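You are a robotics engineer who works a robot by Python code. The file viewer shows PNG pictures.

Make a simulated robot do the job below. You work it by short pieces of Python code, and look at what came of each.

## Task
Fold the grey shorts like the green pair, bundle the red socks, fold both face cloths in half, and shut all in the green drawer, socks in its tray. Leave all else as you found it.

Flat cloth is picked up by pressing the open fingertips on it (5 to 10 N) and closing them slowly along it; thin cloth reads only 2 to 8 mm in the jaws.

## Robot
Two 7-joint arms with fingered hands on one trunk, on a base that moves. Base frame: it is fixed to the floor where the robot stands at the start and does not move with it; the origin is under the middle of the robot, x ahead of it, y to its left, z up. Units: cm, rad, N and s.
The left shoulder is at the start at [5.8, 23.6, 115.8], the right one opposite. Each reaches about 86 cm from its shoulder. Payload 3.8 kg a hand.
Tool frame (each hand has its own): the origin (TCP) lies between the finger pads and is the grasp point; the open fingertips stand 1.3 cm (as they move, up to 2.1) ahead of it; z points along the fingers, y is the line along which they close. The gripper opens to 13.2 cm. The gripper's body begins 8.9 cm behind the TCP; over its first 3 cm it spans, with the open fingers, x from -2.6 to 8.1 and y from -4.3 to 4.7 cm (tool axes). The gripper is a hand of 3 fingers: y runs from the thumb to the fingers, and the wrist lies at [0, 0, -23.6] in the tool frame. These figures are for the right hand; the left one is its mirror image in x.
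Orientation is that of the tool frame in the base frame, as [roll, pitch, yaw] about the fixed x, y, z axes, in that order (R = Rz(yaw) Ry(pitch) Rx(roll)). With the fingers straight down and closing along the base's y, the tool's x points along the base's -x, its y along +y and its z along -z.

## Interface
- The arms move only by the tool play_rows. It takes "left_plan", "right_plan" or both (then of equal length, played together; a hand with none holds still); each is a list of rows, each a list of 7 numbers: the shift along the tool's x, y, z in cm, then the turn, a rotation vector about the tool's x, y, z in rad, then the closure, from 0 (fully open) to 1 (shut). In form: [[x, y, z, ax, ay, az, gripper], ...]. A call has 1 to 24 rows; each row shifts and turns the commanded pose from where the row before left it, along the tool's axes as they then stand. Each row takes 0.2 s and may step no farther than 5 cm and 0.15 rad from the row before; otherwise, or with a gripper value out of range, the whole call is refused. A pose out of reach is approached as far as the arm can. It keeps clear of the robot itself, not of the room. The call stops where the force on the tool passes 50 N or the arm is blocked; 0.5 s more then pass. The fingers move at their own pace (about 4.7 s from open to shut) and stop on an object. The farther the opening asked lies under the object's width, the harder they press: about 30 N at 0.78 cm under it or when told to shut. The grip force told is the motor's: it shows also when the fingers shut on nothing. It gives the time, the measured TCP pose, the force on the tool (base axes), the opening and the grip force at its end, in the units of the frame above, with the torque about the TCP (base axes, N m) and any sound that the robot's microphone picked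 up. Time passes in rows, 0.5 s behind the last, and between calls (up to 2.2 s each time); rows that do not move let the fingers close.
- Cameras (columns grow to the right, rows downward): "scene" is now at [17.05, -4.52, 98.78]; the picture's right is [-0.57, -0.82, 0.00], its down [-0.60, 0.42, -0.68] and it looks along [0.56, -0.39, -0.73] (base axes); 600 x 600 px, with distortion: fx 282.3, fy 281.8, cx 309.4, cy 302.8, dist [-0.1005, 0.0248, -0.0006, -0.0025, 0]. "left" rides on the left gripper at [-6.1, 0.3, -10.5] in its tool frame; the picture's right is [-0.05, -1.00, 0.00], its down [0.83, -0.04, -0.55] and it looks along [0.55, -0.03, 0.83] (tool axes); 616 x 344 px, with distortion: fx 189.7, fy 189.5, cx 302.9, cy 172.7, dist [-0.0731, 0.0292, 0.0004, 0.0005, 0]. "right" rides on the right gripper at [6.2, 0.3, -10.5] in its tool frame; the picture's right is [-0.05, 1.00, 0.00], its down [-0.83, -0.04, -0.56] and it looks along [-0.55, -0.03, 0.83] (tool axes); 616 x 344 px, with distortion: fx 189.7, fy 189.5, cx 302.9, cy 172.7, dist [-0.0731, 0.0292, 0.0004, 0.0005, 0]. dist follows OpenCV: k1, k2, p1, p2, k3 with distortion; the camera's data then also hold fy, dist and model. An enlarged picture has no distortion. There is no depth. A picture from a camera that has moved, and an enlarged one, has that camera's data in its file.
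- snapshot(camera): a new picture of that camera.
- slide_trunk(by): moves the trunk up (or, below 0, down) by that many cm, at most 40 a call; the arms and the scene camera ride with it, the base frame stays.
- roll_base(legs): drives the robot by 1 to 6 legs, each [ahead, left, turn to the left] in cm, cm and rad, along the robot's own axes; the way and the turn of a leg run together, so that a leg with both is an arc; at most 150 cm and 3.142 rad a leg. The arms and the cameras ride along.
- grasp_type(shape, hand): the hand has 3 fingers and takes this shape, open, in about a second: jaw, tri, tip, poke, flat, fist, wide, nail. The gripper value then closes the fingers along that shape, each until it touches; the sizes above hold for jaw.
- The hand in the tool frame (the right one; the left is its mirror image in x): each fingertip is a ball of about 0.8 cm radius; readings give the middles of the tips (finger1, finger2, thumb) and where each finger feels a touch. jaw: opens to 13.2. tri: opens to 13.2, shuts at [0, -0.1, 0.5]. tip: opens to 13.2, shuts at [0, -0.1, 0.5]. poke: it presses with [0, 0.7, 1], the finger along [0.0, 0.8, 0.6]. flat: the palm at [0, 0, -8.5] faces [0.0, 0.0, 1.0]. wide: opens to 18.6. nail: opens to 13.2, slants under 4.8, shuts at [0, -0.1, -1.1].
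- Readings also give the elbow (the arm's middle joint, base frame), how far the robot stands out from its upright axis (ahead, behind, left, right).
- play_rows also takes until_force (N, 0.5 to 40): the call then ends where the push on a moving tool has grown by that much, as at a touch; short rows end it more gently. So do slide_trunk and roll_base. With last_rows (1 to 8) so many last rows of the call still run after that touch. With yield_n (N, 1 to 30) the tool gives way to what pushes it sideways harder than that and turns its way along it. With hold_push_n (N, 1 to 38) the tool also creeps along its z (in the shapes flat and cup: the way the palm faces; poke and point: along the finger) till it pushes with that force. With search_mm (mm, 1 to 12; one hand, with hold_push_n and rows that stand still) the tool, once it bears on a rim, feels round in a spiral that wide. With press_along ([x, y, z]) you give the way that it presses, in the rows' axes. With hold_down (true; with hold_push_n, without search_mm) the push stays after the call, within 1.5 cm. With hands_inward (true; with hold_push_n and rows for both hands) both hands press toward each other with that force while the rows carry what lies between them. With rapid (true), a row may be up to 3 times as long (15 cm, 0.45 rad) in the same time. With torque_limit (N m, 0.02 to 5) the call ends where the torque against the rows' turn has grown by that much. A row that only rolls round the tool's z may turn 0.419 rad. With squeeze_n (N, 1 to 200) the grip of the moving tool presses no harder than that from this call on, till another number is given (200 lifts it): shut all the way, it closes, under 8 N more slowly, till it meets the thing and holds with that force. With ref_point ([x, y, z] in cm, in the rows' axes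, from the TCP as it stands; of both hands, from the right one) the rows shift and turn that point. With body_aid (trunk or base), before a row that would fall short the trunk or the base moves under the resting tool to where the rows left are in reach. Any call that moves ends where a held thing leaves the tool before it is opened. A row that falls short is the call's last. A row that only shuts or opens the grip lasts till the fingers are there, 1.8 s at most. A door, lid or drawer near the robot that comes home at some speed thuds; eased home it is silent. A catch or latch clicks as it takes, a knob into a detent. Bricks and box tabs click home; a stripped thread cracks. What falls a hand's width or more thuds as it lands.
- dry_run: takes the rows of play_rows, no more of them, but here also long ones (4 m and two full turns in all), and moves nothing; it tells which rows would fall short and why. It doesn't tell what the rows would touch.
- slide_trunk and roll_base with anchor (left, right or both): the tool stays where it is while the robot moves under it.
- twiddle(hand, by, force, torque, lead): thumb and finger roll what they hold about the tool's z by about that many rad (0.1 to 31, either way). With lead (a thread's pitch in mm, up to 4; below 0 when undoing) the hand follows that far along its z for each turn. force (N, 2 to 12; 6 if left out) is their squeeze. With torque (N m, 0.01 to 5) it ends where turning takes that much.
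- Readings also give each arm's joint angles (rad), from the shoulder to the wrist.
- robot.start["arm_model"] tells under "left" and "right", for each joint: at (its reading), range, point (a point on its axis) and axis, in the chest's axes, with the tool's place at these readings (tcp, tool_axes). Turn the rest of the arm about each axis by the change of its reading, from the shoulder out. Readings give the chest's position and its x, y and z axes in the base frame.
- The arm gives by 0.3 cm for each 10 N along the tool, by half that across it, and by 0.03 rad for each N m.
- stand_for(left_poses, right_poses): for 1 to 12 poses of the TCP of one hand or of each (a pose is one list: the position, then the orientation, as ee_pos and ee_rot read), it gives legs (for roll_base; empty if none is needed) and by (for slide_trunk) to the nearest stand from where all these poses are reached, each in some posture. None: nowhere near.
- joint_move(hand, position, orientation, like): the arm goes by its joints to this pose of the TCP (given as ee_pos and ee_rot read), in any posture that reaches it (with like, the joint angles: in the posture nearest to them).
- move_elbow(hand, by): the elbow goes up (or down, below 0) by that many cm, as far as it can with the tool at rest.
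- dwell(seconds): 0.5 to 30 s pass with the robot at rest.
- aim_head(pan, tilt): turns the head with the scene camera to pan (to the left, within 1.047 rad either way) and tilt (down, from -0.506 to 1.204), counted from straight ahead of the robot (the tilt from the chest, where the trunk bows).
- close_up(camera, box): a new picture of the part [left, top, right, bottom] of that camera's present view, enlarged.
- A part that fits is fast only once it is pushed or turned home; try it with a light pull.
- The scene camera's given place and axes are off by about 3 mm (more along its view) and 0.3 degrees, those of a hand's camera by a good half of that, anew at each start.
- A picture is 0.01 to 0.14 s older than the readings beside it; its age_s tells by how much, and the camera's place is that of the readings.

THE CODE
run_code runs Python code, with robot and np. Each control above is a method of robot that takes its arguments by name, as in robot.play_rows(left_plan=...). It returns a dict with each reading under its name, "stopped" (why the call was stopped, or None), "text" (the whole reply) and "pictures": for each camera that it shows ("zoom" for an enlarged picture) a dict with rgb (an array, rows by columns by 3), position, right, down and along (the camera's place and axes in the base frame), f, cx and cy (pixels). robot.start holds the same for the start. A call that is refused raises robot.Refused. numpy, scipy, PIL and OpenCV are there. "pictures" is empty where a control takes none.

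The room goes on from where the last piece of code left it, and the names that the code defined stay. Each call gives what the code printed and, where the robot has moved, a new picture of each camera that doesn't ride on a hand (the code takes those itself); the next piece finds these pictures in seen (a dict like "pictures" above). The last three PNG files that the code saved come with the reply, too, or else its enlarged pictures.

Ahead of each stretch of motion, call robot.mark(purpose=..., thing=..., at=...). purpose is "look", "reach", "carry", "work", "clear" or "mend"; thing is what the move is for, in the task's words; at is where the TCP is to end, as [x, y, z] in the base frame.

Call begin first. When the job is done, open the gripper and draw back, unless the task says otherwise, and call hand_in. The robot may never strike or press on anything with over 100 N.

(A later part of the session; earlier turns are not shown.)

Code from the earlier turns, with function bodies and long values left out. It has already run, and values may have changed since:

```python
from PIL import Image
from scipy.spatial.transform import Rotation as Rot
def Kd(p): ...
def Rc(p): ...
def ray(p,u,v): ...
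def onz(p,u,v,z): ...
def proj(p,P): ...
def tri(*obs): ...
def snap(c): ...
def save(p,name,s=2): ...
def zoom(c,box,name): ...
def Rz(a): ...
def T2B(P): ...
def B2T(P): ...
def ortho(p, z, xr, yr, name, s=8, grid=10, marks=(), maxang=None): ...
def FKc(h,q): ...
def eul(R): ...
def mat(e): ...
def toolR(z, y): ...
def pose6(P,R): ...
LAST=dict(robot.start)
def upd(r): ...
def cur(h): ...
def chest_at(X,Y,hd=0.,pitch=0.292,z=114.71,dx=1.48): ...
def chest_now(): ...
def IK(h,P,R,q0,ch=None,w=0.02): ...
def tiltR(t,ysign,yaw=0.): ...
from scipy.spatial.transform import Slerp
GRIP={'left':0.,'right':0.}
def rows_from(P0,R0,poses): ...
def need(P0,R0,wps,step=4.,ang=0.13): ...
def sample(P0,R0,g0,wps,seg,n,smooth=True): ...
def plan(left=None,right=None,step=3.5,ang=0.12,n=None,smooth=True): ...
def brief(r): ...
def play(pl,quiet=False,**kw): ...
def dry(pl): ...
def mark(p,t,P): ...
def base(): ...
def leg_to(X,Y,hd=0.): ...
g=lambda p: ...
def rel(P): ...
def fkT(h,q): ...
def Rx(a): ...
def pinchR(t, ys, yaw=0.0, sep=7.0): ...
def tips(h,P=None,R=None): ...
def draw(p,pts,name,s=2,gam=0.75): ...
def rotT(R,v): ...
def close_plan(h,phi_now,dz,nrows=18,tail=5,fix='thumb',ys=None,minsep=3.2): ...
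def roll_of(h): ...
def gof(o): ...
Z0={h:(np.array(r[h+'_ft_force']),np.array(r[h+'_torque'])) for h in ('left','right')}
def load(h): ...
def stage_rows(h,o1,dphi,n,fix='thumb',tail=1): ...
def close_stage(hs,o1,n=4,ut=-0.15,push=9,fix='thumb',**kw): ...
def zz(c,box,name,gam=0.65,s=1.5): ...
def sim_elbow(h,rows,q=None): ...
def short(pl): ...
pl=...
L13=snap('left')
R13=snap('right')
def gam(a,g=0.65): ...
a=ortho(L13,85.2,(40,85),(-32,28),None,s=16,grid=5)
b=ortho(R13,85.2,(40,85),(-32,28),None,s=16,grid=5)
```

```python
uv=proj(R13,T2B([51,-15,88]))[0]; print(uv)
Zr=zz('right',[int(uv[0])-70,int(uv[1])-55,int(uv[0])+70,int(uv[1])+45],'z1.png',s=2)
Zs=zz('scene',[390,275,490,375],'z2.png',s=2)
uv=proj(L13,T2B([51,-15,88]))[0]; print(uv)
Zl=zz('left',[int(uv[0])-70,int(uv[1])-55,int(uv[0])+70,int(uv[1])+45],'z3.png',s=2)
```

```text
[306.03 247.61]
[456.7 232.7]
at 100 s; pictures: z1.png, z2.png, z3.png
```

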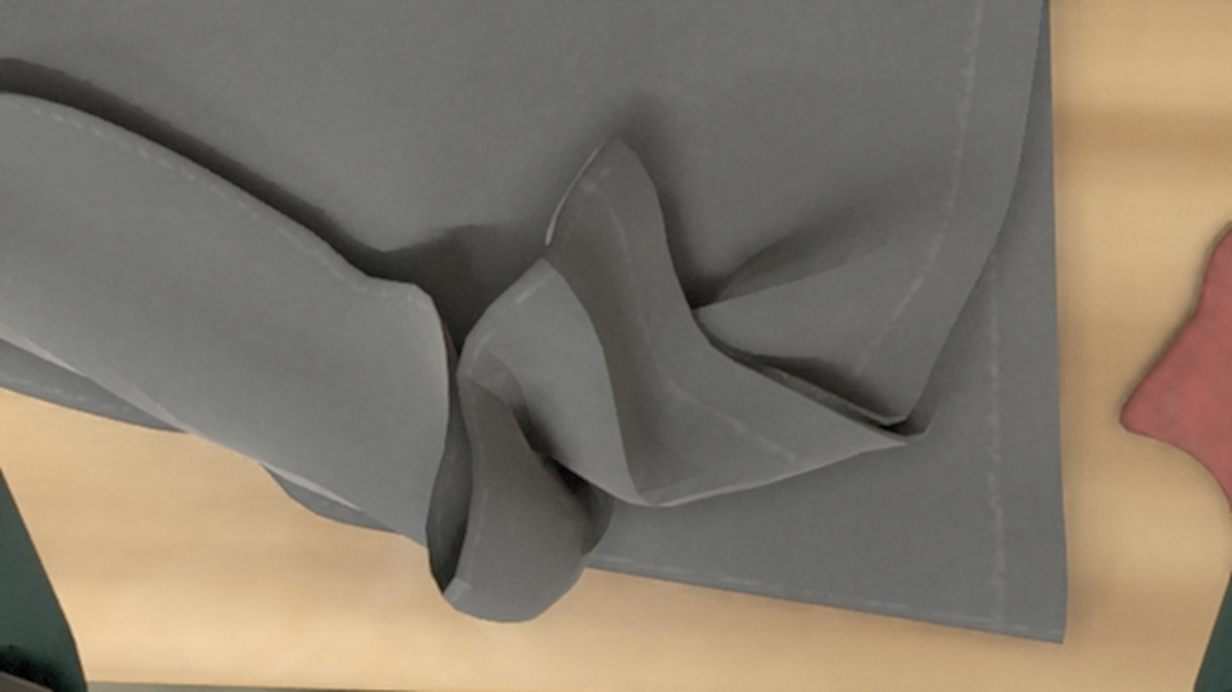

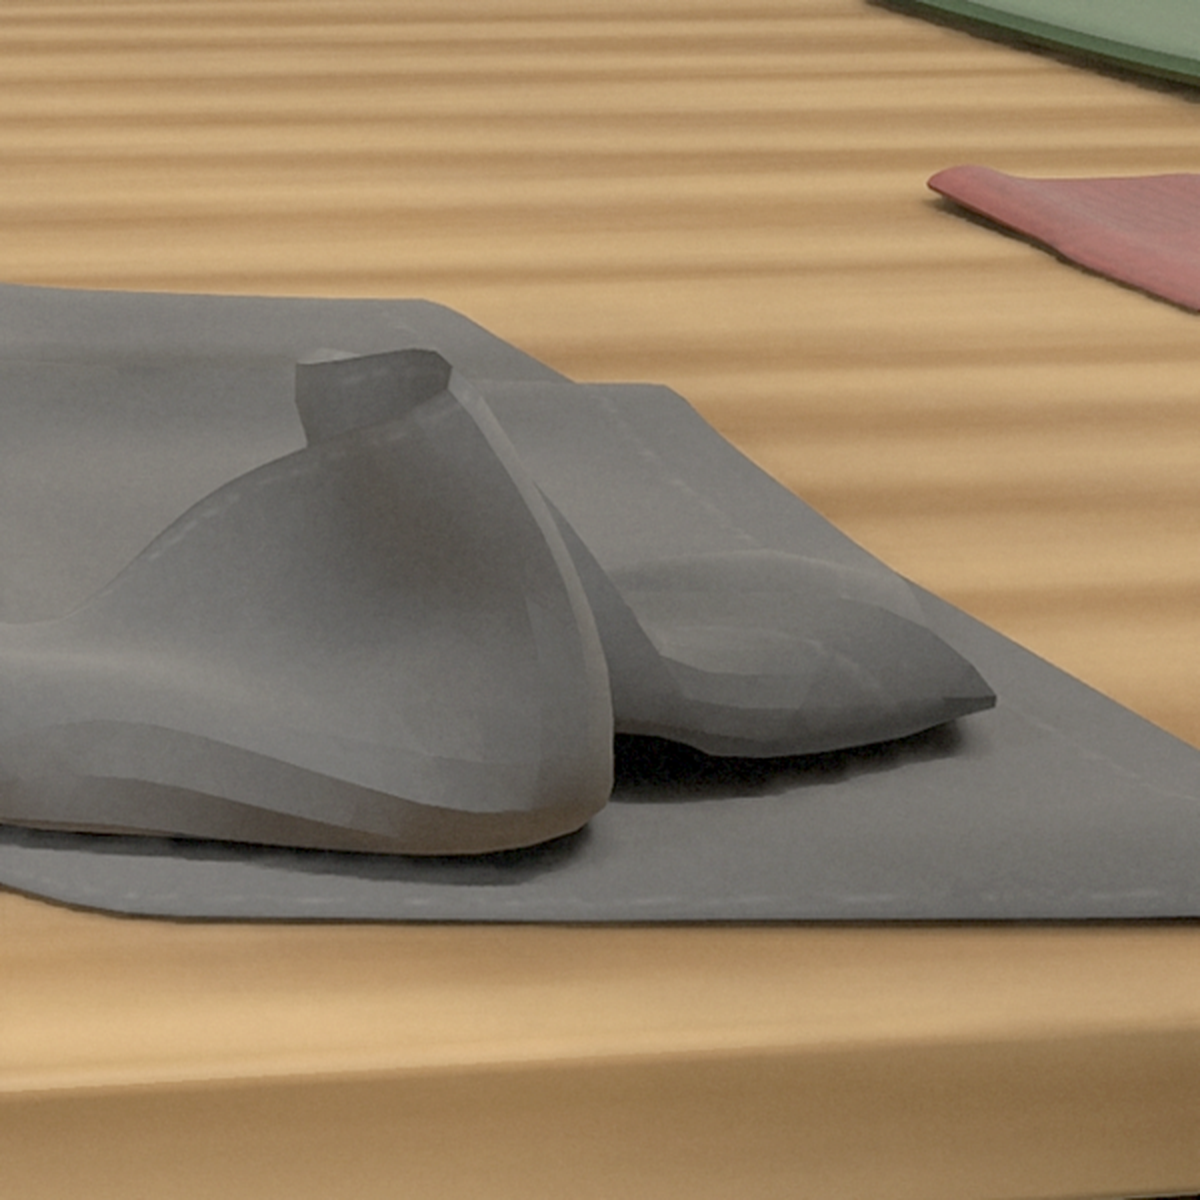

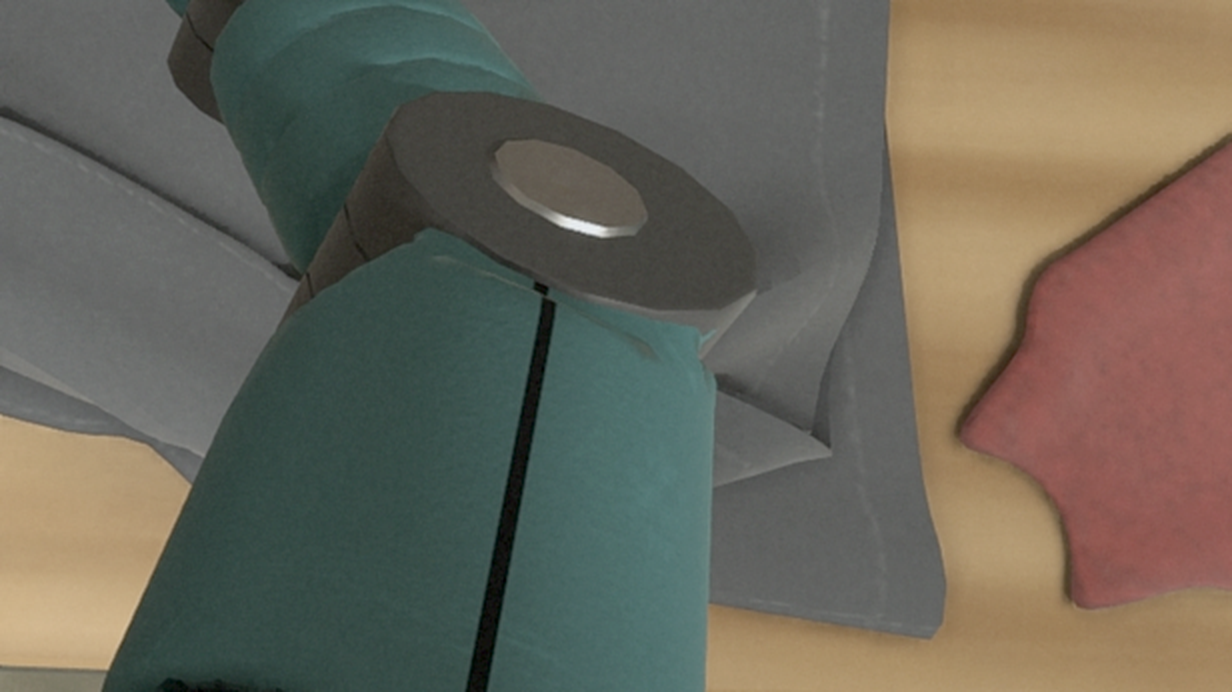

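```python
print(Zr['right'],Zr['rgb'].shape,Zs['rgb'].shape)
def fixz(z,p):   # enlarged pictures give rounded axes: take those of the plain picture
    z=dict(z)
    for k in ('position','right','down','along'): z[k]=p[k]
    return z
S13=snap('scene'); Zr=fixz(Zr,R13); Zs=fixz(Zs,S13); Zl=fixz(Zl,L13)
A={'corner':(615,140),'peak':(545,260),'bend':(465,350),'front':(445,595),'tipR':(915,437),'notch':(415,285),'lowcorner':(1062,640)}
B={'spot':(325,352),'tl':(297,365),'tr':(440,355),'j':(452,385),'tipR':(995,700),'n':(70,620),'sh':(230,487)}
for a in A:
    res=[]
    for b in B:
        X,e=tri((Zr,A[a][0]/2,A[a][1]/2),(Zs,B[b][0]/2,B[b][1]/2)); res.append((e[0],b,B2T(X)))
    res.sort(key=lambda x:x[0]); print(a,res[:3])
```

```text
[-0.29 -0.96 -0.03] (346, 616, 3) (600, 600, 3)
corner [(0.01, 'spot', array([ 55.77, -14.93,  89.08])), (0.2, 'tl', array([ 55.86, -14.76,  88.82])), (0.57, 'sh', array([ 56.03, -14.39,  86.68]))]
peak [(0.02, 'spot', array([ 53.42, -13.63,  89.86])), (0.16, 'tl', array([ 53.48, -13.45,  89.62])), (0.51, 'sh', array([ 53.47, -13.01,  87.66]))]
bend [(0.1, 'tl', array([ 51.74, -12.23,  90.25])), (0.21, 'sh', array([ 51.6 , -11.72,  88.42])), (0.27, 'spot', array([ 51.69, -12.41,  90.48]))]
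front [(0.06, 'tr', array([ 47.91, -12.17,  91.58])), (0.14, 'j', array([ 47.75, -12.19,  91.23])), (0.63, 'spot', array([ 48.21, -11.55,  91.49]))]
tipR [(0.25, 'tipR', array([ 49.32, -21.79,  85.65])), (2.89, 'j', array([ 51.79, -17.98,  90.18])), (2.94, 'tr', array([ 51.9 , -17.84,  90.62]))]
notch [(0.33, 'n', array([ 52.63, -10.11,  85.97])), (0.56, 'sh', array([ 52.47, -11.3 ,  88.29])), (0.83, 'tl', array([ 52.55, -11.84,  90.17]))]
lowcorner [(1.84, 'tipR', array([ 47.09, -22.43,  87.05])), (4.5, 'j', array([ 49.8 , -18.37,  91.67])), (4.52, 'tr', array([ 49.95, -18.23,  92.08]))]
at 100 s; pictures: none, as the robot has not moved
```

```python
def elbow_circle(h,P,R,n=24):
    q=np.array(LAST[h+'_joint angles']); p,Rr,pts=fkT(h,q); S=pts[1];W=np.array(P)-23.6*B2T(R[:,2]);E=pts[3]
    a=(W-S)/np.linalg.norm(W-S); c=S+a*((E-S)@a); rad=np.linalg.norm(E-c); print(c,rad,'outmost',c[1]-rad*np.sqrt(1-a[1]**2),'top',c[2]+rad*np.sqrt(1-a[2]**2))
elbow_circle('right',*cur('right'))
mark('reach','grey shorts',[54,-15,87.3])
r=upd(robot.move_elbow(hand='right',by=36)); brief(r)
```

```text
[ 21.14 -14.92 117.86] 21.194083376597735 outmost -36.09522179041773 top 138.8918833899556
t 102.9 stopped: None
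  left [ 56.98   9.03 104.  ] z [ 0.69  0.01 -0.73] F [ 0.78 -0.49  0.1 ] open 11.17 gf 0.1 q [ 2.46  0.52 -2.14  1.47 -1.66  0.82  0.01] elb [ 24.58  30.36 134.4 ]
  right [ 58.98 -15.08 104.04] z [ 0.72  0.03 -0.7 ] F [ 0.25 -0.45  0.4 ] open 11.25 gf 0.1 q [ 2.22  1.23 -2.    1.72 -1.94  0.71 -0.39] elb [ 19.41 -33.05 129.69]
   > right hand out of reach, approached as far as the arm can: row 1
   > stops so far: 2
at 103 s; pictures: scene
```

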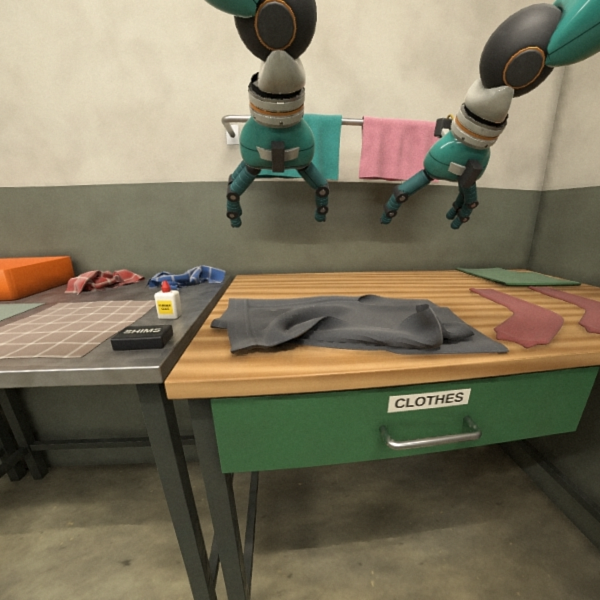

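```python
def downR(yawy,t=0.,tdir=0.):
    # fingers down, tool y at table angle yawy (0 = +X), then pitched by t toward direction tdir
    R=toolR([0,0,-1],[np.cos(yawy),np.sin(yawy),0])
    return rotT(R,np.array([np.sin(tdir),-np.cos(tdir),0])*t)
def sim_path(h,wps,stand=None,q=None,start=None,every=1,pr=True):
    q=np.array(LAST[h+'_joint angles']) if q is None else q; P,R=cur(h) if start is None else start
    ch=chest_at(*stand) if stand is not None else None
    for Pn,Rn in wps:
        n=int(np.ceil(max(np.linalg.norm(np.array(Pn)-P)/3,Rot.from_matrix(R.T@Rn).magnitude()/.12,1))); em=0; ymin=1e9
        sl=Slerp([0,1],Rot.from_matrix([R,Rn]))
        for i in range(1,n+1):
            q,e,pts=IK(h,P+(np.array(Pn)-P)*i/n,sl(i/n).as_matrix(),q,ch); em=max(em,e)
            d=np.hypot(max(pts[3][0]-22.5,0),max(pts[3][1]+46.5,0)); ymin=min(ymin,d)
        P=np.array(Pn,float);R=Rn
        if pr: print(h,P,'elb',pts[3],'rack %.1f'%ymin,'err %.2f'%em,q)
    return q
def sim_walk(h,stand,q=None):
    q=np.array(LAST[h+'_joint angles']) if q is None else q; (x,y),a=base(); P,R=cur(h); dm=1e9
    for s in np.linspace(0,1,8)[1:]:
        q,e,pts=IK(h,P,R,q,chest_at(x+(stand[0]-x)*s,y+(stand[1]-y)*s,a+(stand[2]-a)*s)); dm=min(dm,np.hypot(max(pts[3][0]-22.5,0),max(pts[3][1]+46.5,0)))
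    print('walk',h,pts[3],'rack %.1f'%dm,e); return q
stand=(4,12,0)
q=sim_walk('right',stand)
sim_path('right',[([54.5,-15,93],downR(-2.5)),([54.5,-15,87.3],downR(-2.5)),([62,-19,100],downR(-2.9,.3)),([79,-22,113],downR(-3.1,.7)),([60,-23,103],downR(-3.1,.7)),([48,-23.5,88],downR(-3.1,.8))],stand,q)
q=sim_walk('left',stand)
sim_path('left',[([55,15.5,90],downR(3.3)),([57,15.5,86],downR(3.3)),([79,19,101],downR(3.14,.45)),([64,20,87],downR(3.14,.1))],stand,q);
```

```text
walk right [ 23.39 -37.6  129.11] rack 8.9 0.0002719467639803491
right [ 54.5 -15.   93. ] elb [ 32.22 -31.72 127.5 ] rack 9.8 err 0.00 [ 2.13  1.26 -1.99  1.73 -1.22  1.16  0.1 ]
right [ 54.5 -15.   87.3] elb [ 33.74 -31.17 125.13] rack 18.3 err 0.00 [ 2.03  1.21 -2.02  1.72 -1.28  1.05  0.13]
right [ 62. -19. 100.] elb [ 29.62 -33.27 129.3 ] rack 15.0 err 0.00 [ 2.23  1.35 -1.99  1.66 -1.35  1.06  0.44]
right [ 79. -22. 113.] elb [ 34.49 -27.75 129.28] rack 15.5 err 0.00 [ 2.2   1.12 -1.86  1.03 -1.3   0.92  0.32]
right [ 60. -23. 103.] elb [ 20.67 -39.4  127.72] rack 7.1 err 0.00 [ 2.29  1.69 -2.03  2.05 -1.88  0.84  0.95]
right [ 48.  -23.5  88. ] elb [ 15.03 -42.92 120.59] rack 3.6 err 0.09 [ 0.81  1.82 -1.05  2.44 -2.83  0.8   1.58]
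walk left [ 33.    31.52 139.15] rack 77.5 0.00032439906438916334
left [55.  15.5 90. ] elb [ 40.06  36.89 128.24] rack 78.2 err 0.00 [ 2.24  0.6  -2.06  1.49 -1.    1.01  1.22]
left [57.  15.5 86. ] elb [ 41.18  35.78 124.89] rack 84.4 err 0.00 [ 2.15  0.54 -2.07  1.37 -1.02  0.98  1.16]
left [ 79.  19. 101.] elb [ 41.28  30.87 122.89] rack 79.6 err 0.00 [ 2.12  0.38 -1.98  0.53 -1.08  1.09  0.55]
left [64. 20. 87.] elb [ 41.43  37.7  123.65] rack 81.5 err 0.00 [ 2.1   0.59 -2.06  1.21 -1.07  0.99  0.85]
at 103 s; pictures: none, as the robot has not moved
```

```python
r=upd(robot.roll_base(legs=[leg_to(5,14.5,0.0)],anchor='both')); brief(r); print(base())
RLp=downR(3.33); RRp=downR(-2.45)
pl=plan(left=[([55.2,15.4,90.5],RLp,gof(7))],right=[([54.3,-15.2,94],RRp,gof(5.5))],step=2.5,ang=0.11)
print(len(pl['left_plan']),short(pl)); print(sim_elbow('right',pl['right_plan'])[::4,:3])
r=play(pl)
L14=snap('left');R14=snap('right')
a=ortho(L14,84.9,(44,68),(2,26),None,s=26,grid=2,marks=tips('left')); b=ortho(R14,88,(44,68),(-28,-4),None,s=26,grid=2,marks=tips('right'))
Image.fromarray(gam(np.hstack([a,b]))).save('o1.png')
draw(R14,[[55.8,-14.9,88.8],[56,-14.4,86.7]],'r.png'); draw(L14,[],'l.png')
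```

```text
t 106.5 stopped: None
  left [ 56.64   8.97 103.96] z [ 0.68  0.   -0.73] F [ 1.2  -0.46 -0.2 ] open 11.17 gf 0.0 q [ 2.66  0.46 -2.08  1.84 -1.71  0.93  0.41] elb [ 32.99  31.66 139.21]
  right [ 58.7  -15.11 103.97] z [ 0.72  0.03 -0.69] F [ 0.44 -0.07  0.  ] open 11.25 gf 0.1 q [ 2.32  1.65 -2.04  2.24 -2.13  0.86 -0.29] elb [ 21.96 -36.8  128.6 ]
   > stops so far: 2
(array([ 4.56, 14.15]), -0.006000000000000005)
18 ['every row is in reach']
[[ 22.55 -36.39 128.82]
 [ 24.89 -34.81 129.66]
 [ 27.03 -33.31 129.95]
 [ 28.97 -32.06 129.56]
 [ 30.73 -31.11 128.51]]
t 110.5 stopped: None
  left [55.2  15.39 90.5 ] z [ 0. -0. -1.] F [-0.07 -0.44  0.4 ] open 6.99 gf 0.0 q [ 2.24  0.55 -2.04  1.46 -0.99  1.02  1.26] elb [ 40.39  37.35 128.31]
  right [ 54.25 -15.19  94.05] z [ 0.  0. -1.] F [ 0.22 -0.03  0.2 ] open 5.55 gf 0.0 q [ 2.15  1.32 -2.    1.74 -1.22  1.18  0.01] elb [ 31.05 -31.07 127.89]
   > left joints allow a turn about the tool's z of: [4.363, -2.094]
   > right joints allow a turn about the tool's z of: [3.142, -2.967]
   > stops so far: 2
at 110 s; pictures: scene, o1.png, r.png, l.png
```

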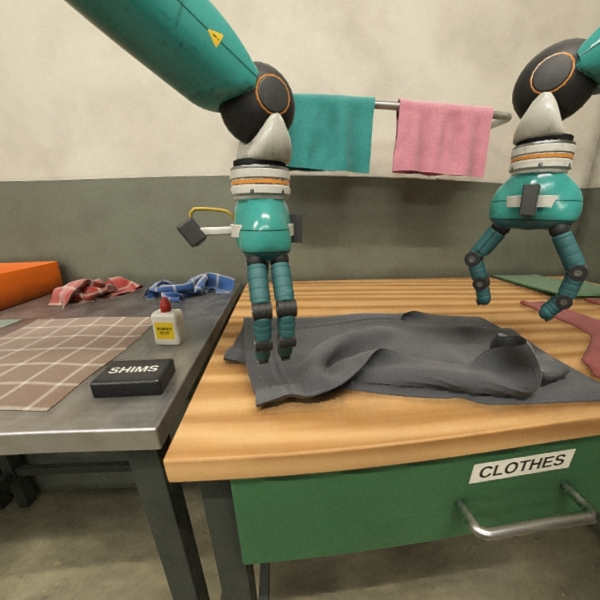

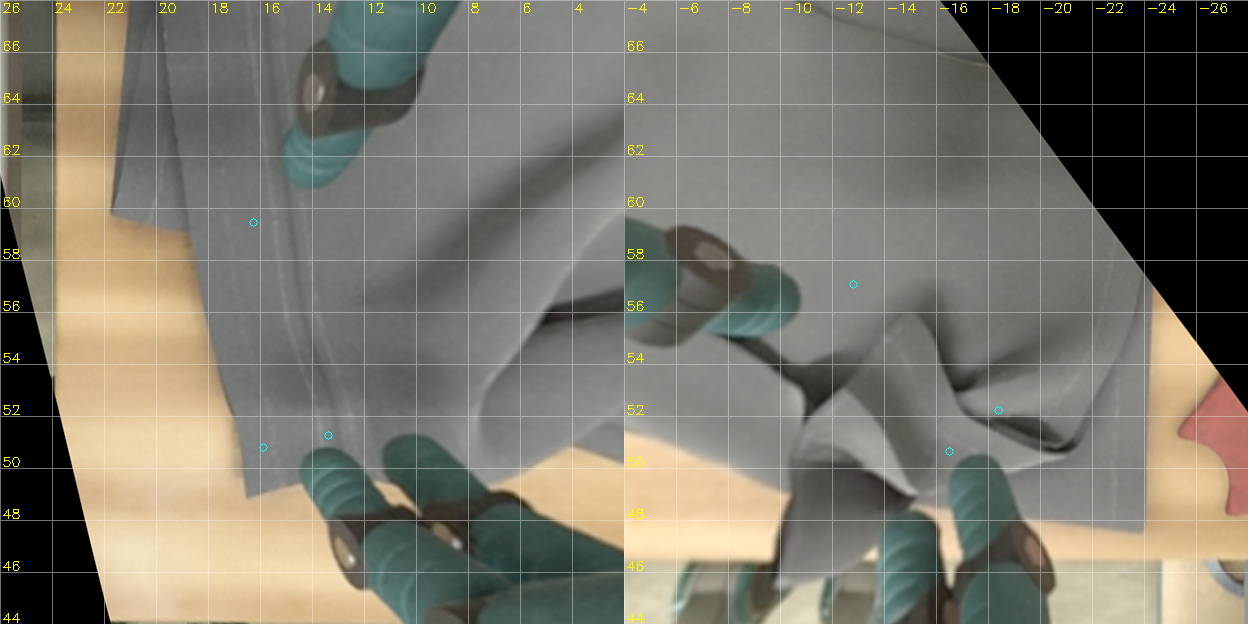

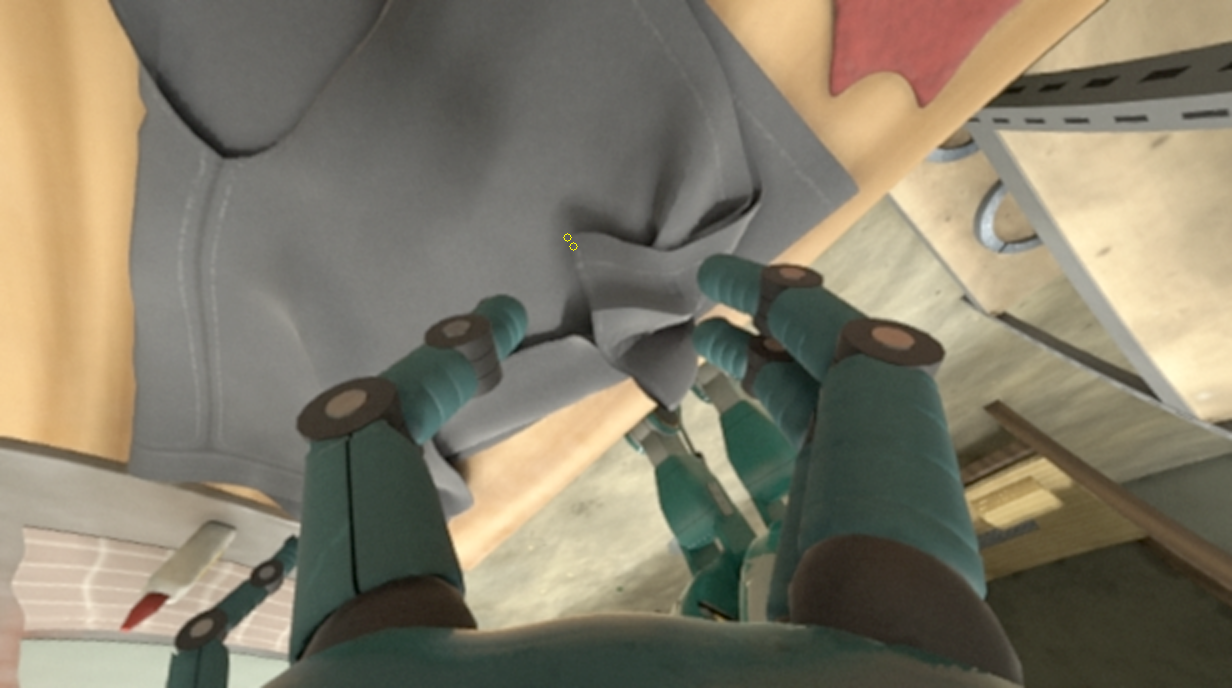

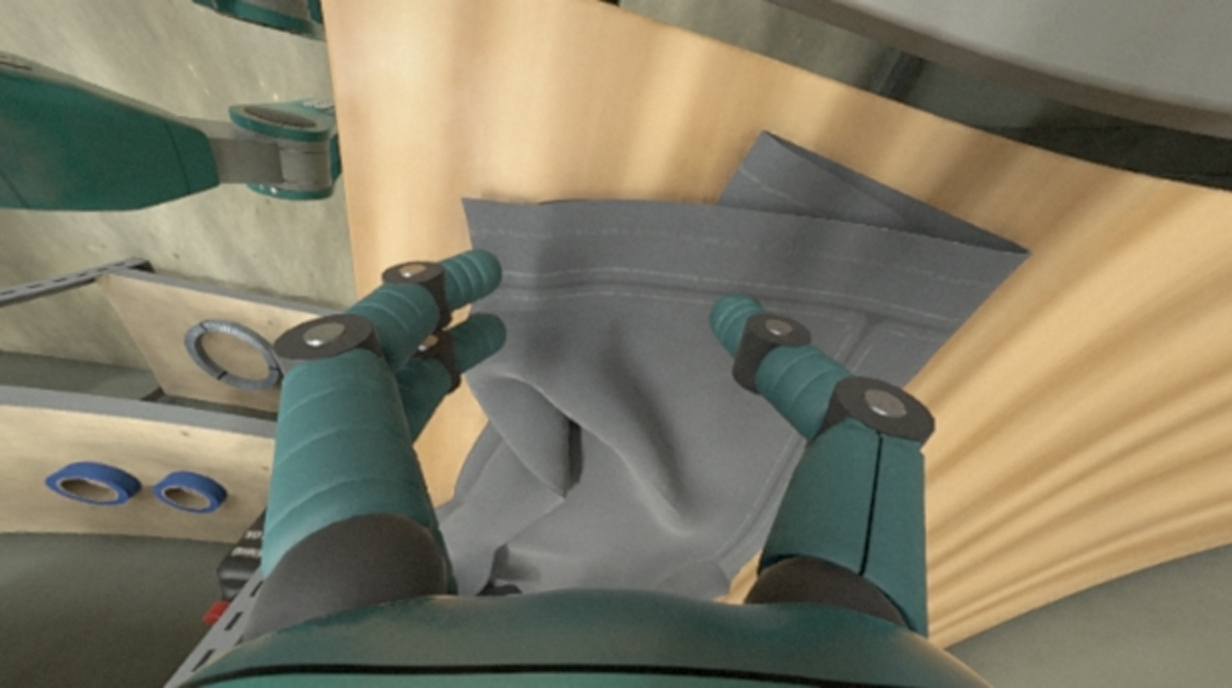

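```python
Zr2=fixz(zz('right',[250,85,400,215],'z1.png',s=2),R14); print(Zr2['rgb'].shape)
S14=snap('scene'); Zs2=fixz(zz('scene',[470,300,570,400],'z2.png',s=1.6),S14)
for nm,a,b in [('corner',(615,140),(574,233)),('peak',(545,260),(592,310)),('tipR',(915,437),(757,203))]:
    X,e=tri((Zr,a[0]/2,a[1]/2),(R14,b[0]/2,b[1]/2)); print(nm,B2T(X),e,proj(Zs2,X)*1.6)
```

```text
(346, 616, 3)
corner [ 55.82 -14.88  87.04] [0.06, 0.06] [[172.26 409.92]]
peak [ 53.59 -13.56  90.17] [0.15, 0.15] [[238.77 291.11]]
tipR [ 49.84 -21.15  86.79] [0.22, 0.22] [[877.66 588.95]]
at 110 s; pictures: z1.png, z2.png
```

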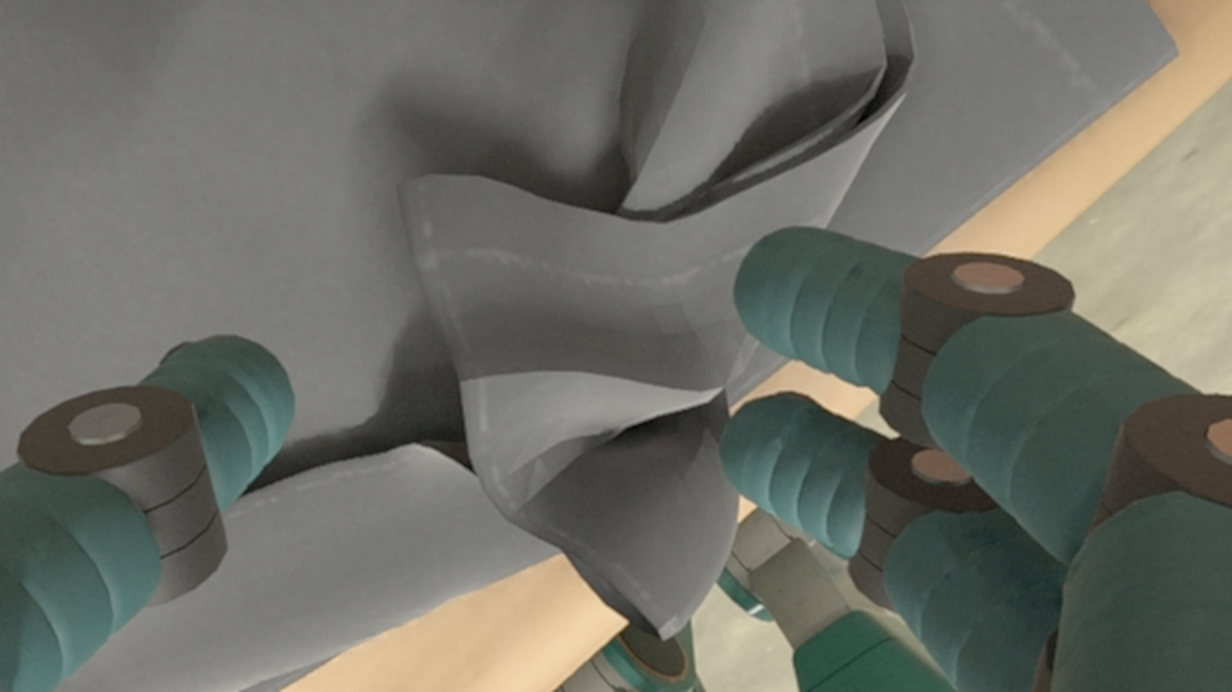

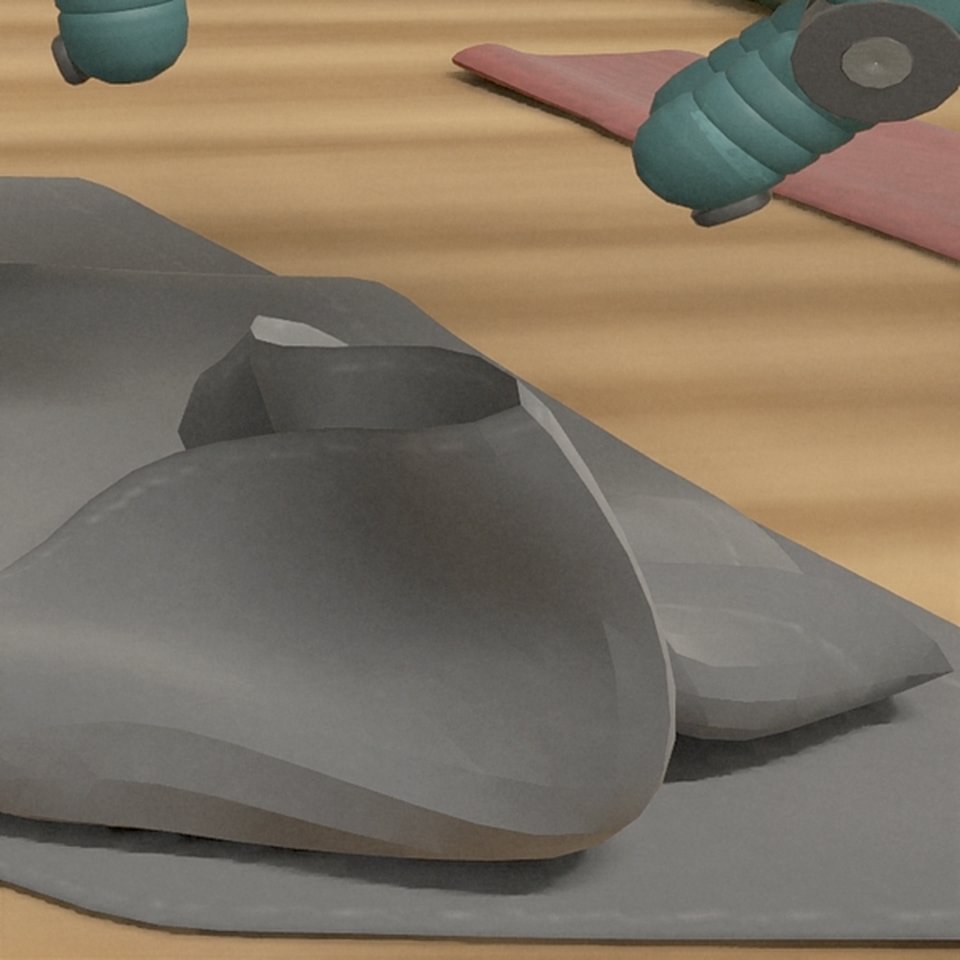

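```python
mark('reach','grey shorts',[52.9,-15.3,87.8])
Pr,Rr=cur('right'); PLt=np.array([55.0,15.1,86.1])
pl=plan(left=[(PLt+[0,0,1.0],)],right=[([54.1,-14.4,90.5],),([54.0,-14.4,87.7],)],n=7)
r=play(pl,quiet=True)
Z0['left']=(np.array(r['left_ft_force']),np.array(r['left_torque']))
print(tips('right'))
z=zz('right',[215,75,395,215],'z1.png',s=2)
pl=plan(right=[([53.0,-15.3,87.7],None,gof(2.5))],n=6)
r=play(pl)
z=zz('right',[215,75,395,215],'z2.png',s=2); z=zz('scene',[470,290,570,390],'z3.png',s=1.5)
```

```text
[[ 52.   -17.62  87.08]
 [ 50.42 -15.73  87.06]
 [ 56.86 -12.02  87.24]]
t 114.1 stopped: None
  left [54.99 15.21 87.1 ] z [ 0. -0. -1.] F [ 0.54 -0.04  0.4 ] open 7.07 gf 0.1 q [ 2.19  0.51 -2.06  1.45 -1.03  0.96  1.28] elb [ 41.04  36.62 126.41]
  right [ 53.   -15.32  87.75] z [ 0.  0. -1.] F [ 0.16 -0.16  0.1 ] open 1.94 gf 6.2 q [ 2.05  1.29 -2.05  1.79 -1.31  1.03  0.06] elb [ 32.   -31.08 125.89]
   > right joints allow a turn about the tool's z of: [2.967, -2.967]
   > stops so far: 2
at 115 s; pictures: scene, z1.png, z2.png, z3.png
```

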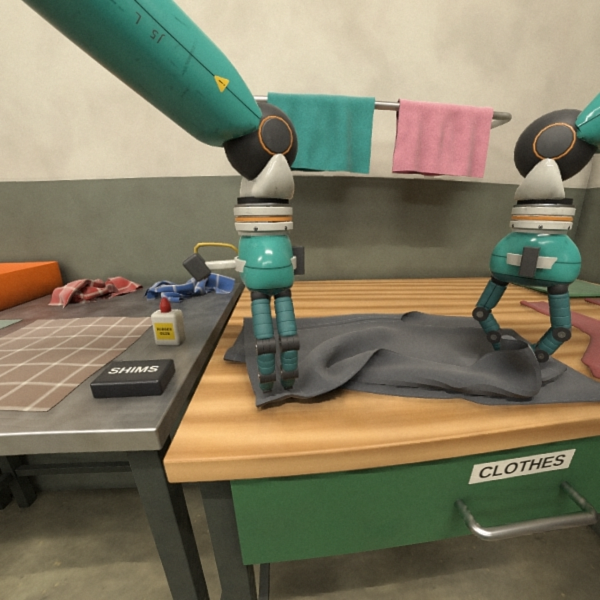

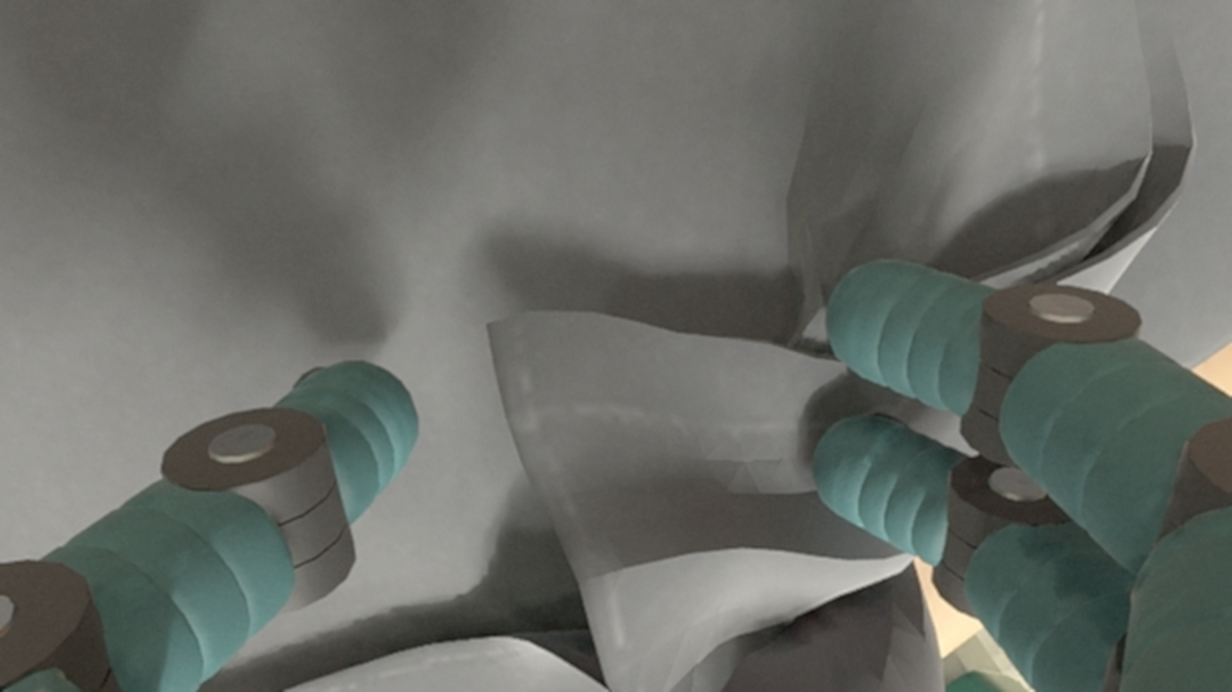

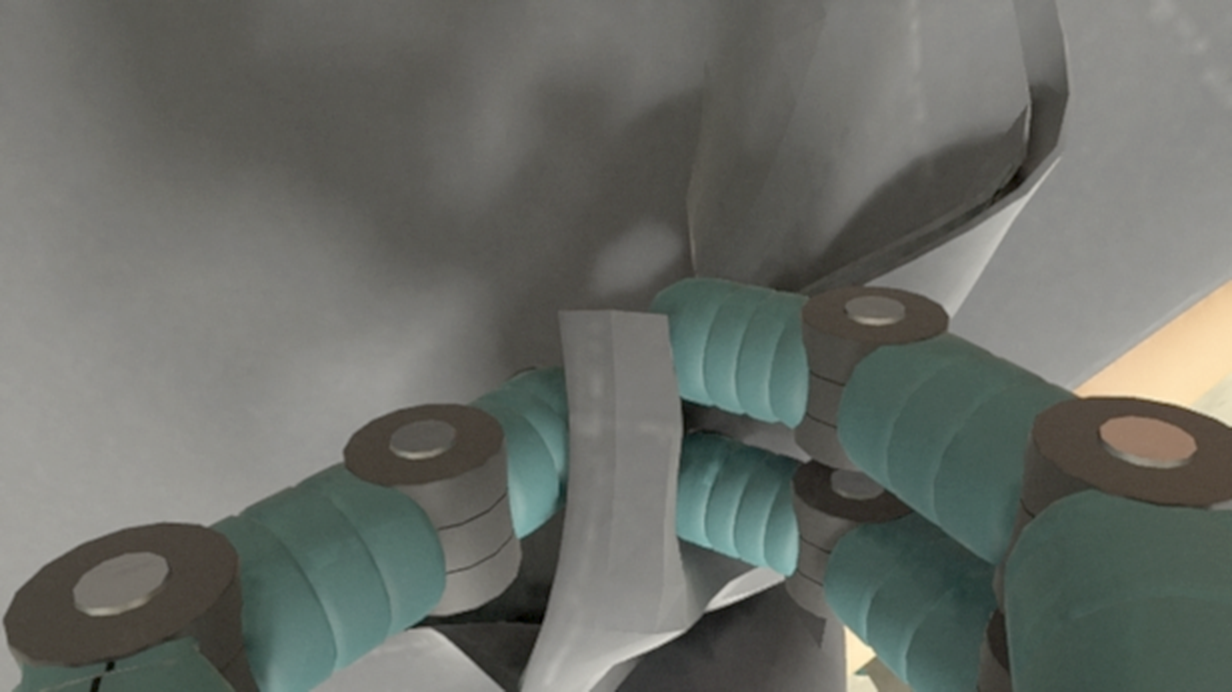

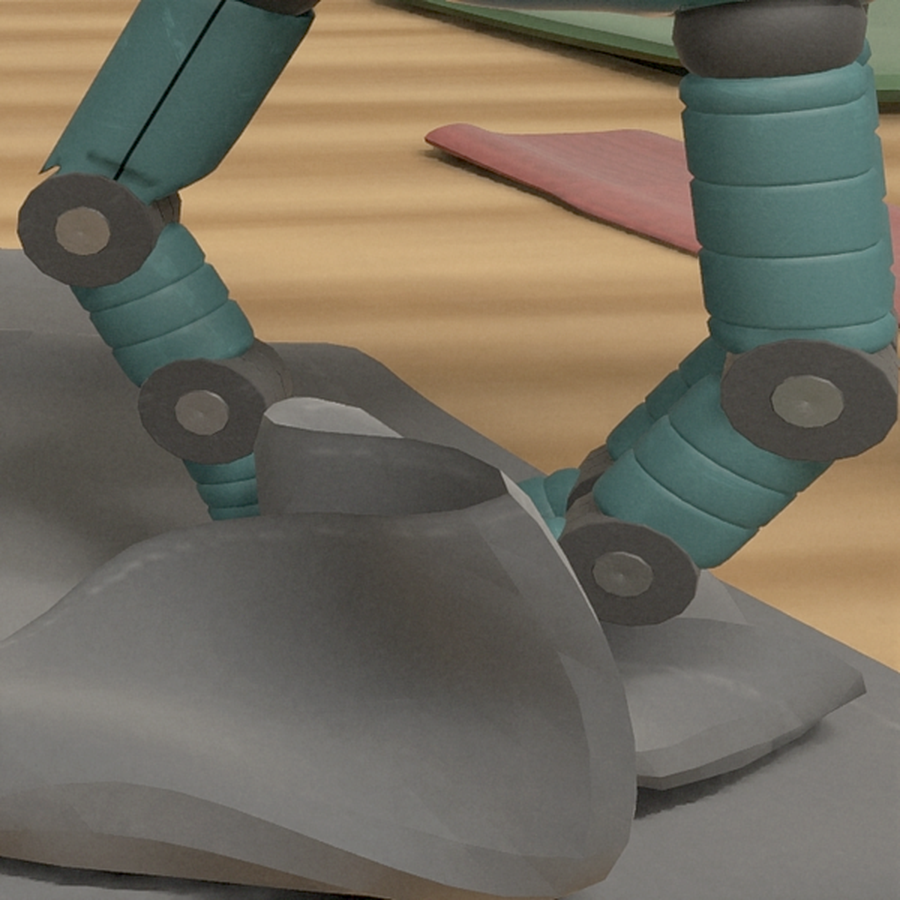

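```python
r=play({'right_plan':[[0,0,0,0,0,0,g] for g in (0.9,1,1,1)]},squeeze_n=14)
mark('reach','grey shorts',[58,15.7,86])
pl=plan(left=[(PLt+[0,0,-0.1],)],n=2); pl['left_plan']+=[[0,0,0,0,0,0,GRIP['left']]]*5
r=play(pl,hold_push_n=8,quiet=True); print(load('left'),tips('left'),r.get('left_touch'))
r=close_stage(('left',),5.3,ut=0.0,push=8)
r=close_stage(('left',),3.6,ut=0.0,push=8)
z=zz('left',[190,70,420,240],'z1.png',s=2); z=zz('scene',[225,320,325,420],'z2.png',s=1.5); z=zz('right',[215,75,395,215],'z3.png',s=1.5)
```

```text
t 115.8 stopped: None
  left [55.  15.2 87.1] z [ 0. -0. -1.] F [ 0.54 -0.04  0.5 ] open 7.07 gf 0.0 q [ 2.19  0.51 -2.06  1.45 -1.03  0.96  1.28] elb [ 41.04  36.62 126.41]
  right [ 53.   -15.3   87.75] z [ 0.  0. -1.] F [ 0.06 -0.19  0.2 ] open 0.53 gf 14.0 q [ 2.05  1.29 -2.05  1.79 -1.3   1.03  0.06] elb [ 32.1  -31.06 125.91]
   > left_mean force: [0.4, -0.22, 0.44]
   > right_mean force: [0.01, -0.14, 0.14]
   > right joints allow a turn about the tool's z of: [2.967, -2.967]
   > stops so far: 2
(np.float64(8.0), np.float64(-0.4276083952070942), np.float64(8.619320362635655)) [[50.59 15.45 85.37]
 [51.09 13.05 85.26]
 [59.32 15.93 85.4 ]] None
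left o 5.36 gf 0.1 load [ 8.7  -0.23  7.15] roll -0.011 P [55.8  15.12 85.81] q4 1.401 None
left o 2.51 gf 1.4 load [ 7.8  -0.77  3.38] roll -0.025 P [56.59 15.27 85.66] q4 1.379 None
at 121 s; pictures: scene, z1.png, z2.png, z3.png
```

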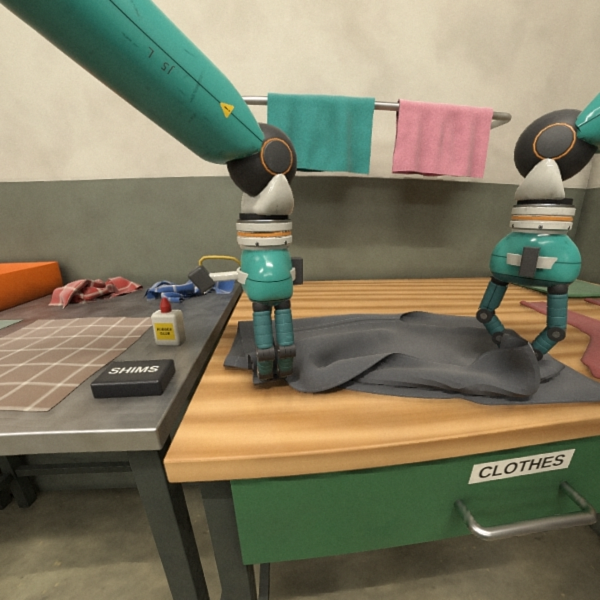

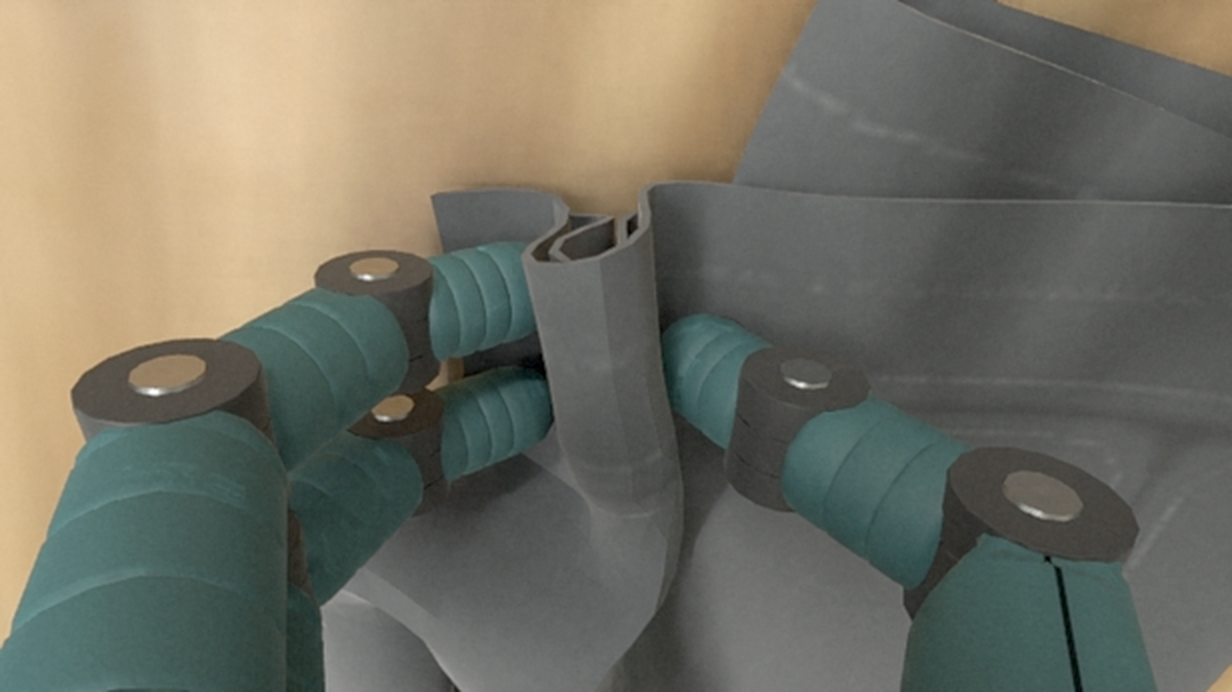

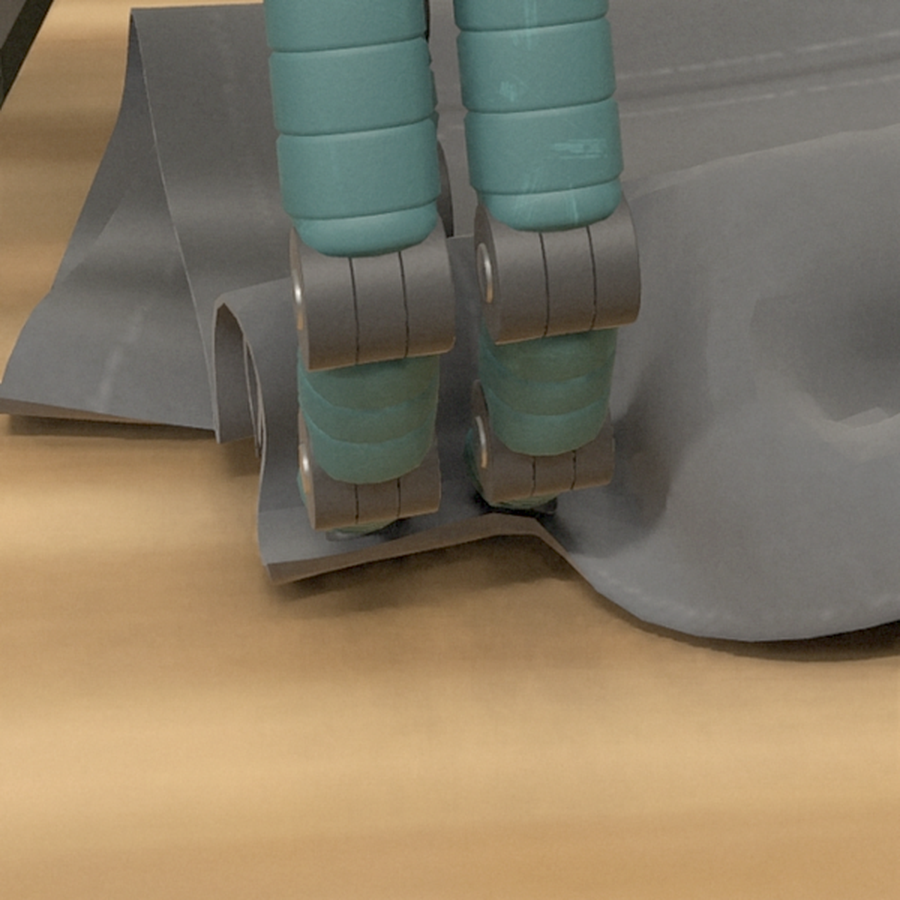

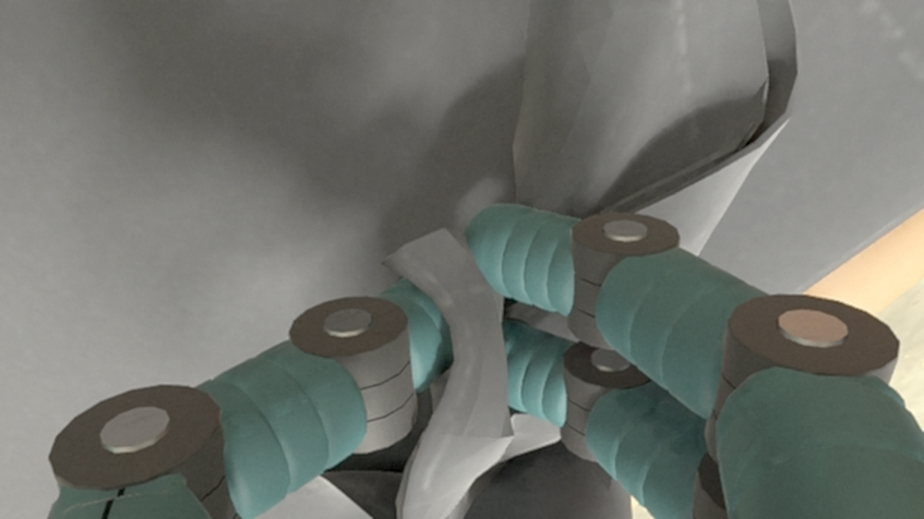

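```python
GRIP['left']=gof(2.5)
r=play({'left_plan':stage_rows('left',0.0,0.0,4,'thumb',tail=2)},hold_push_n=6,squeeze_n=14)
Pl,Rl=cur('left'); Pr,Rr=cur('right')
LW=[(Pl+[1,0.2,3],downR(3.3,.05)),([63,16.3,93],downR(3.22,.25)),([72,17.3,96.5],downR(3.14,.5)),([80,17.8,95],downR(3.14,.65))]
RW=[(Pr+[0,-1.5,4.5],downR(-2.55,.05)),([58,-20,101],downR(-2.85,.3)),([69,-22,109.5],downR(-3.1,.55)),([79,-22,111.5],downR(-3.14,.75))]
q=sim_path('right',RW+[([62,-22.5,104],downR(-3.14,.6,-.2)),([49,-22.7,88.3],downR(-3.14,.55,-.4))])
q=sim_path('left',LW+[([72,18,93.5],downR(3.14,.4)),([66.5,18,87.3],downR(3.14,.1))])
pl=plan(left=LW,right=RW,step=2.0,ang=.08); print(len(pl['left_plan']),short(pl))
```

```text
t 122.1 stopped: None
  left [57.76 15.5  85.66] z [ 0.02  0.   -1.  ] F [-2.29 -0.73  7.8 ] open 1.18 gf 14.0 q [ 2.13  0.48 -2.06  1.32 -1.04  0.98  1.22] elb [ 41.53  36.05 124.32]
  right [ 52.95 -15.3   87.79] z [ 0.  0. -1.] F [ 0.19 -0.26  0.1 ] open 0.19 gf 13.9 q [ 2.05  1.29 -2.05  1.79 -1.3   1.03  0.06] elb [ 32.1  -31.06 125.91]
   > left_mean force: [-2.24, 0.07, 6.98]
   > right_mean force: [0.11, -0.3, 0.1]
   > left joints allow a turn about the tool's z of: [4.189, -2.094]
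   > stops so far: 2
right [ 52.95 -16.8   92.29] elb [ 29.33 -32.66 127.69] rack 15.4 err 0.00 [ 2.14  1.38 -2.05  1.84 -1.3   1.1   0.14]
right [ 58. -20. 101.] elb [ 25.53 -34.49 129.47] rack 12.4 err 0.00 [ 2.28  1.51 -2.01  1.81 -1.39  1.09  0.39]
right [ 69.  -22.  109.5] elb [ 28.43 -31.84 130.59] rack 12.8 err 0.00 [ 2.29  1.39 -1.95  1.46 -1.37  1.    0.47]
right [ 79.  -22.  111.5] elb [ 33.55 -27.76 128.87] rack 17.1 err 0.00 [ 2.17  1.19 -1.89  1.12 -1.35  0.81  0.39]
right [ 62.  -22.5 104. ] elb [ 24.04 -35.23 129.69] rack 11.4 err 0.00 [ 2.33  1.56 -2.06  1.9  -1.75  0.97  0.87]
right [ 49.  -22.7  88.3] elb [ 22.83 -37.51 125.48] rack 9.0 err 0.00 [ 2.07  1.63 -2.21  2.33 -2.34  1.01  1.42]
left [58.76 15.7  88.66] elb [ 41.09  36.56 125.94] rack 84.9 err 0.00 [ 2.17  0.51 -2.04  1.33 -1.03  1.01  1.18]
left [63.  16.3 93. ] elb [ 40.02  36.99 129.02] rack 85.2 err 0.00 [ 2.27  0.55 -2.08  1.37 -1.16  0.93  1.19]
left [72.  17.3 96.5] elb [ 40.19  35.96 128.49] rack 84.3 err 0.00 [ 2.26  0.51 -2.12  1.2  -1.3   0.82  1.1 ]
left [80.  17.8 95. ] elb [ 41.62  33.22 122.56] rack 82.0 err 0.00 [ 2.11  0.38 -2.12  0.83 -1.35  0.74  0.98]
left [72.  18.  93.5] elb [ 41.18  35.93 125.53] rack 82.9 err 0.00 [ 2.17  0.49 -2.07  1.08 -1.22  0.89  0.96]
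left [66.5 18.  87.3] elb [ 42.12  35.48 120.99] rack 84.3 err 0.00 [ 2.03  0.44 -1.99  0.96 -1.05  1.09  0.79]
20 ['every row is in reach']
at 122 s; pictures: scene
```

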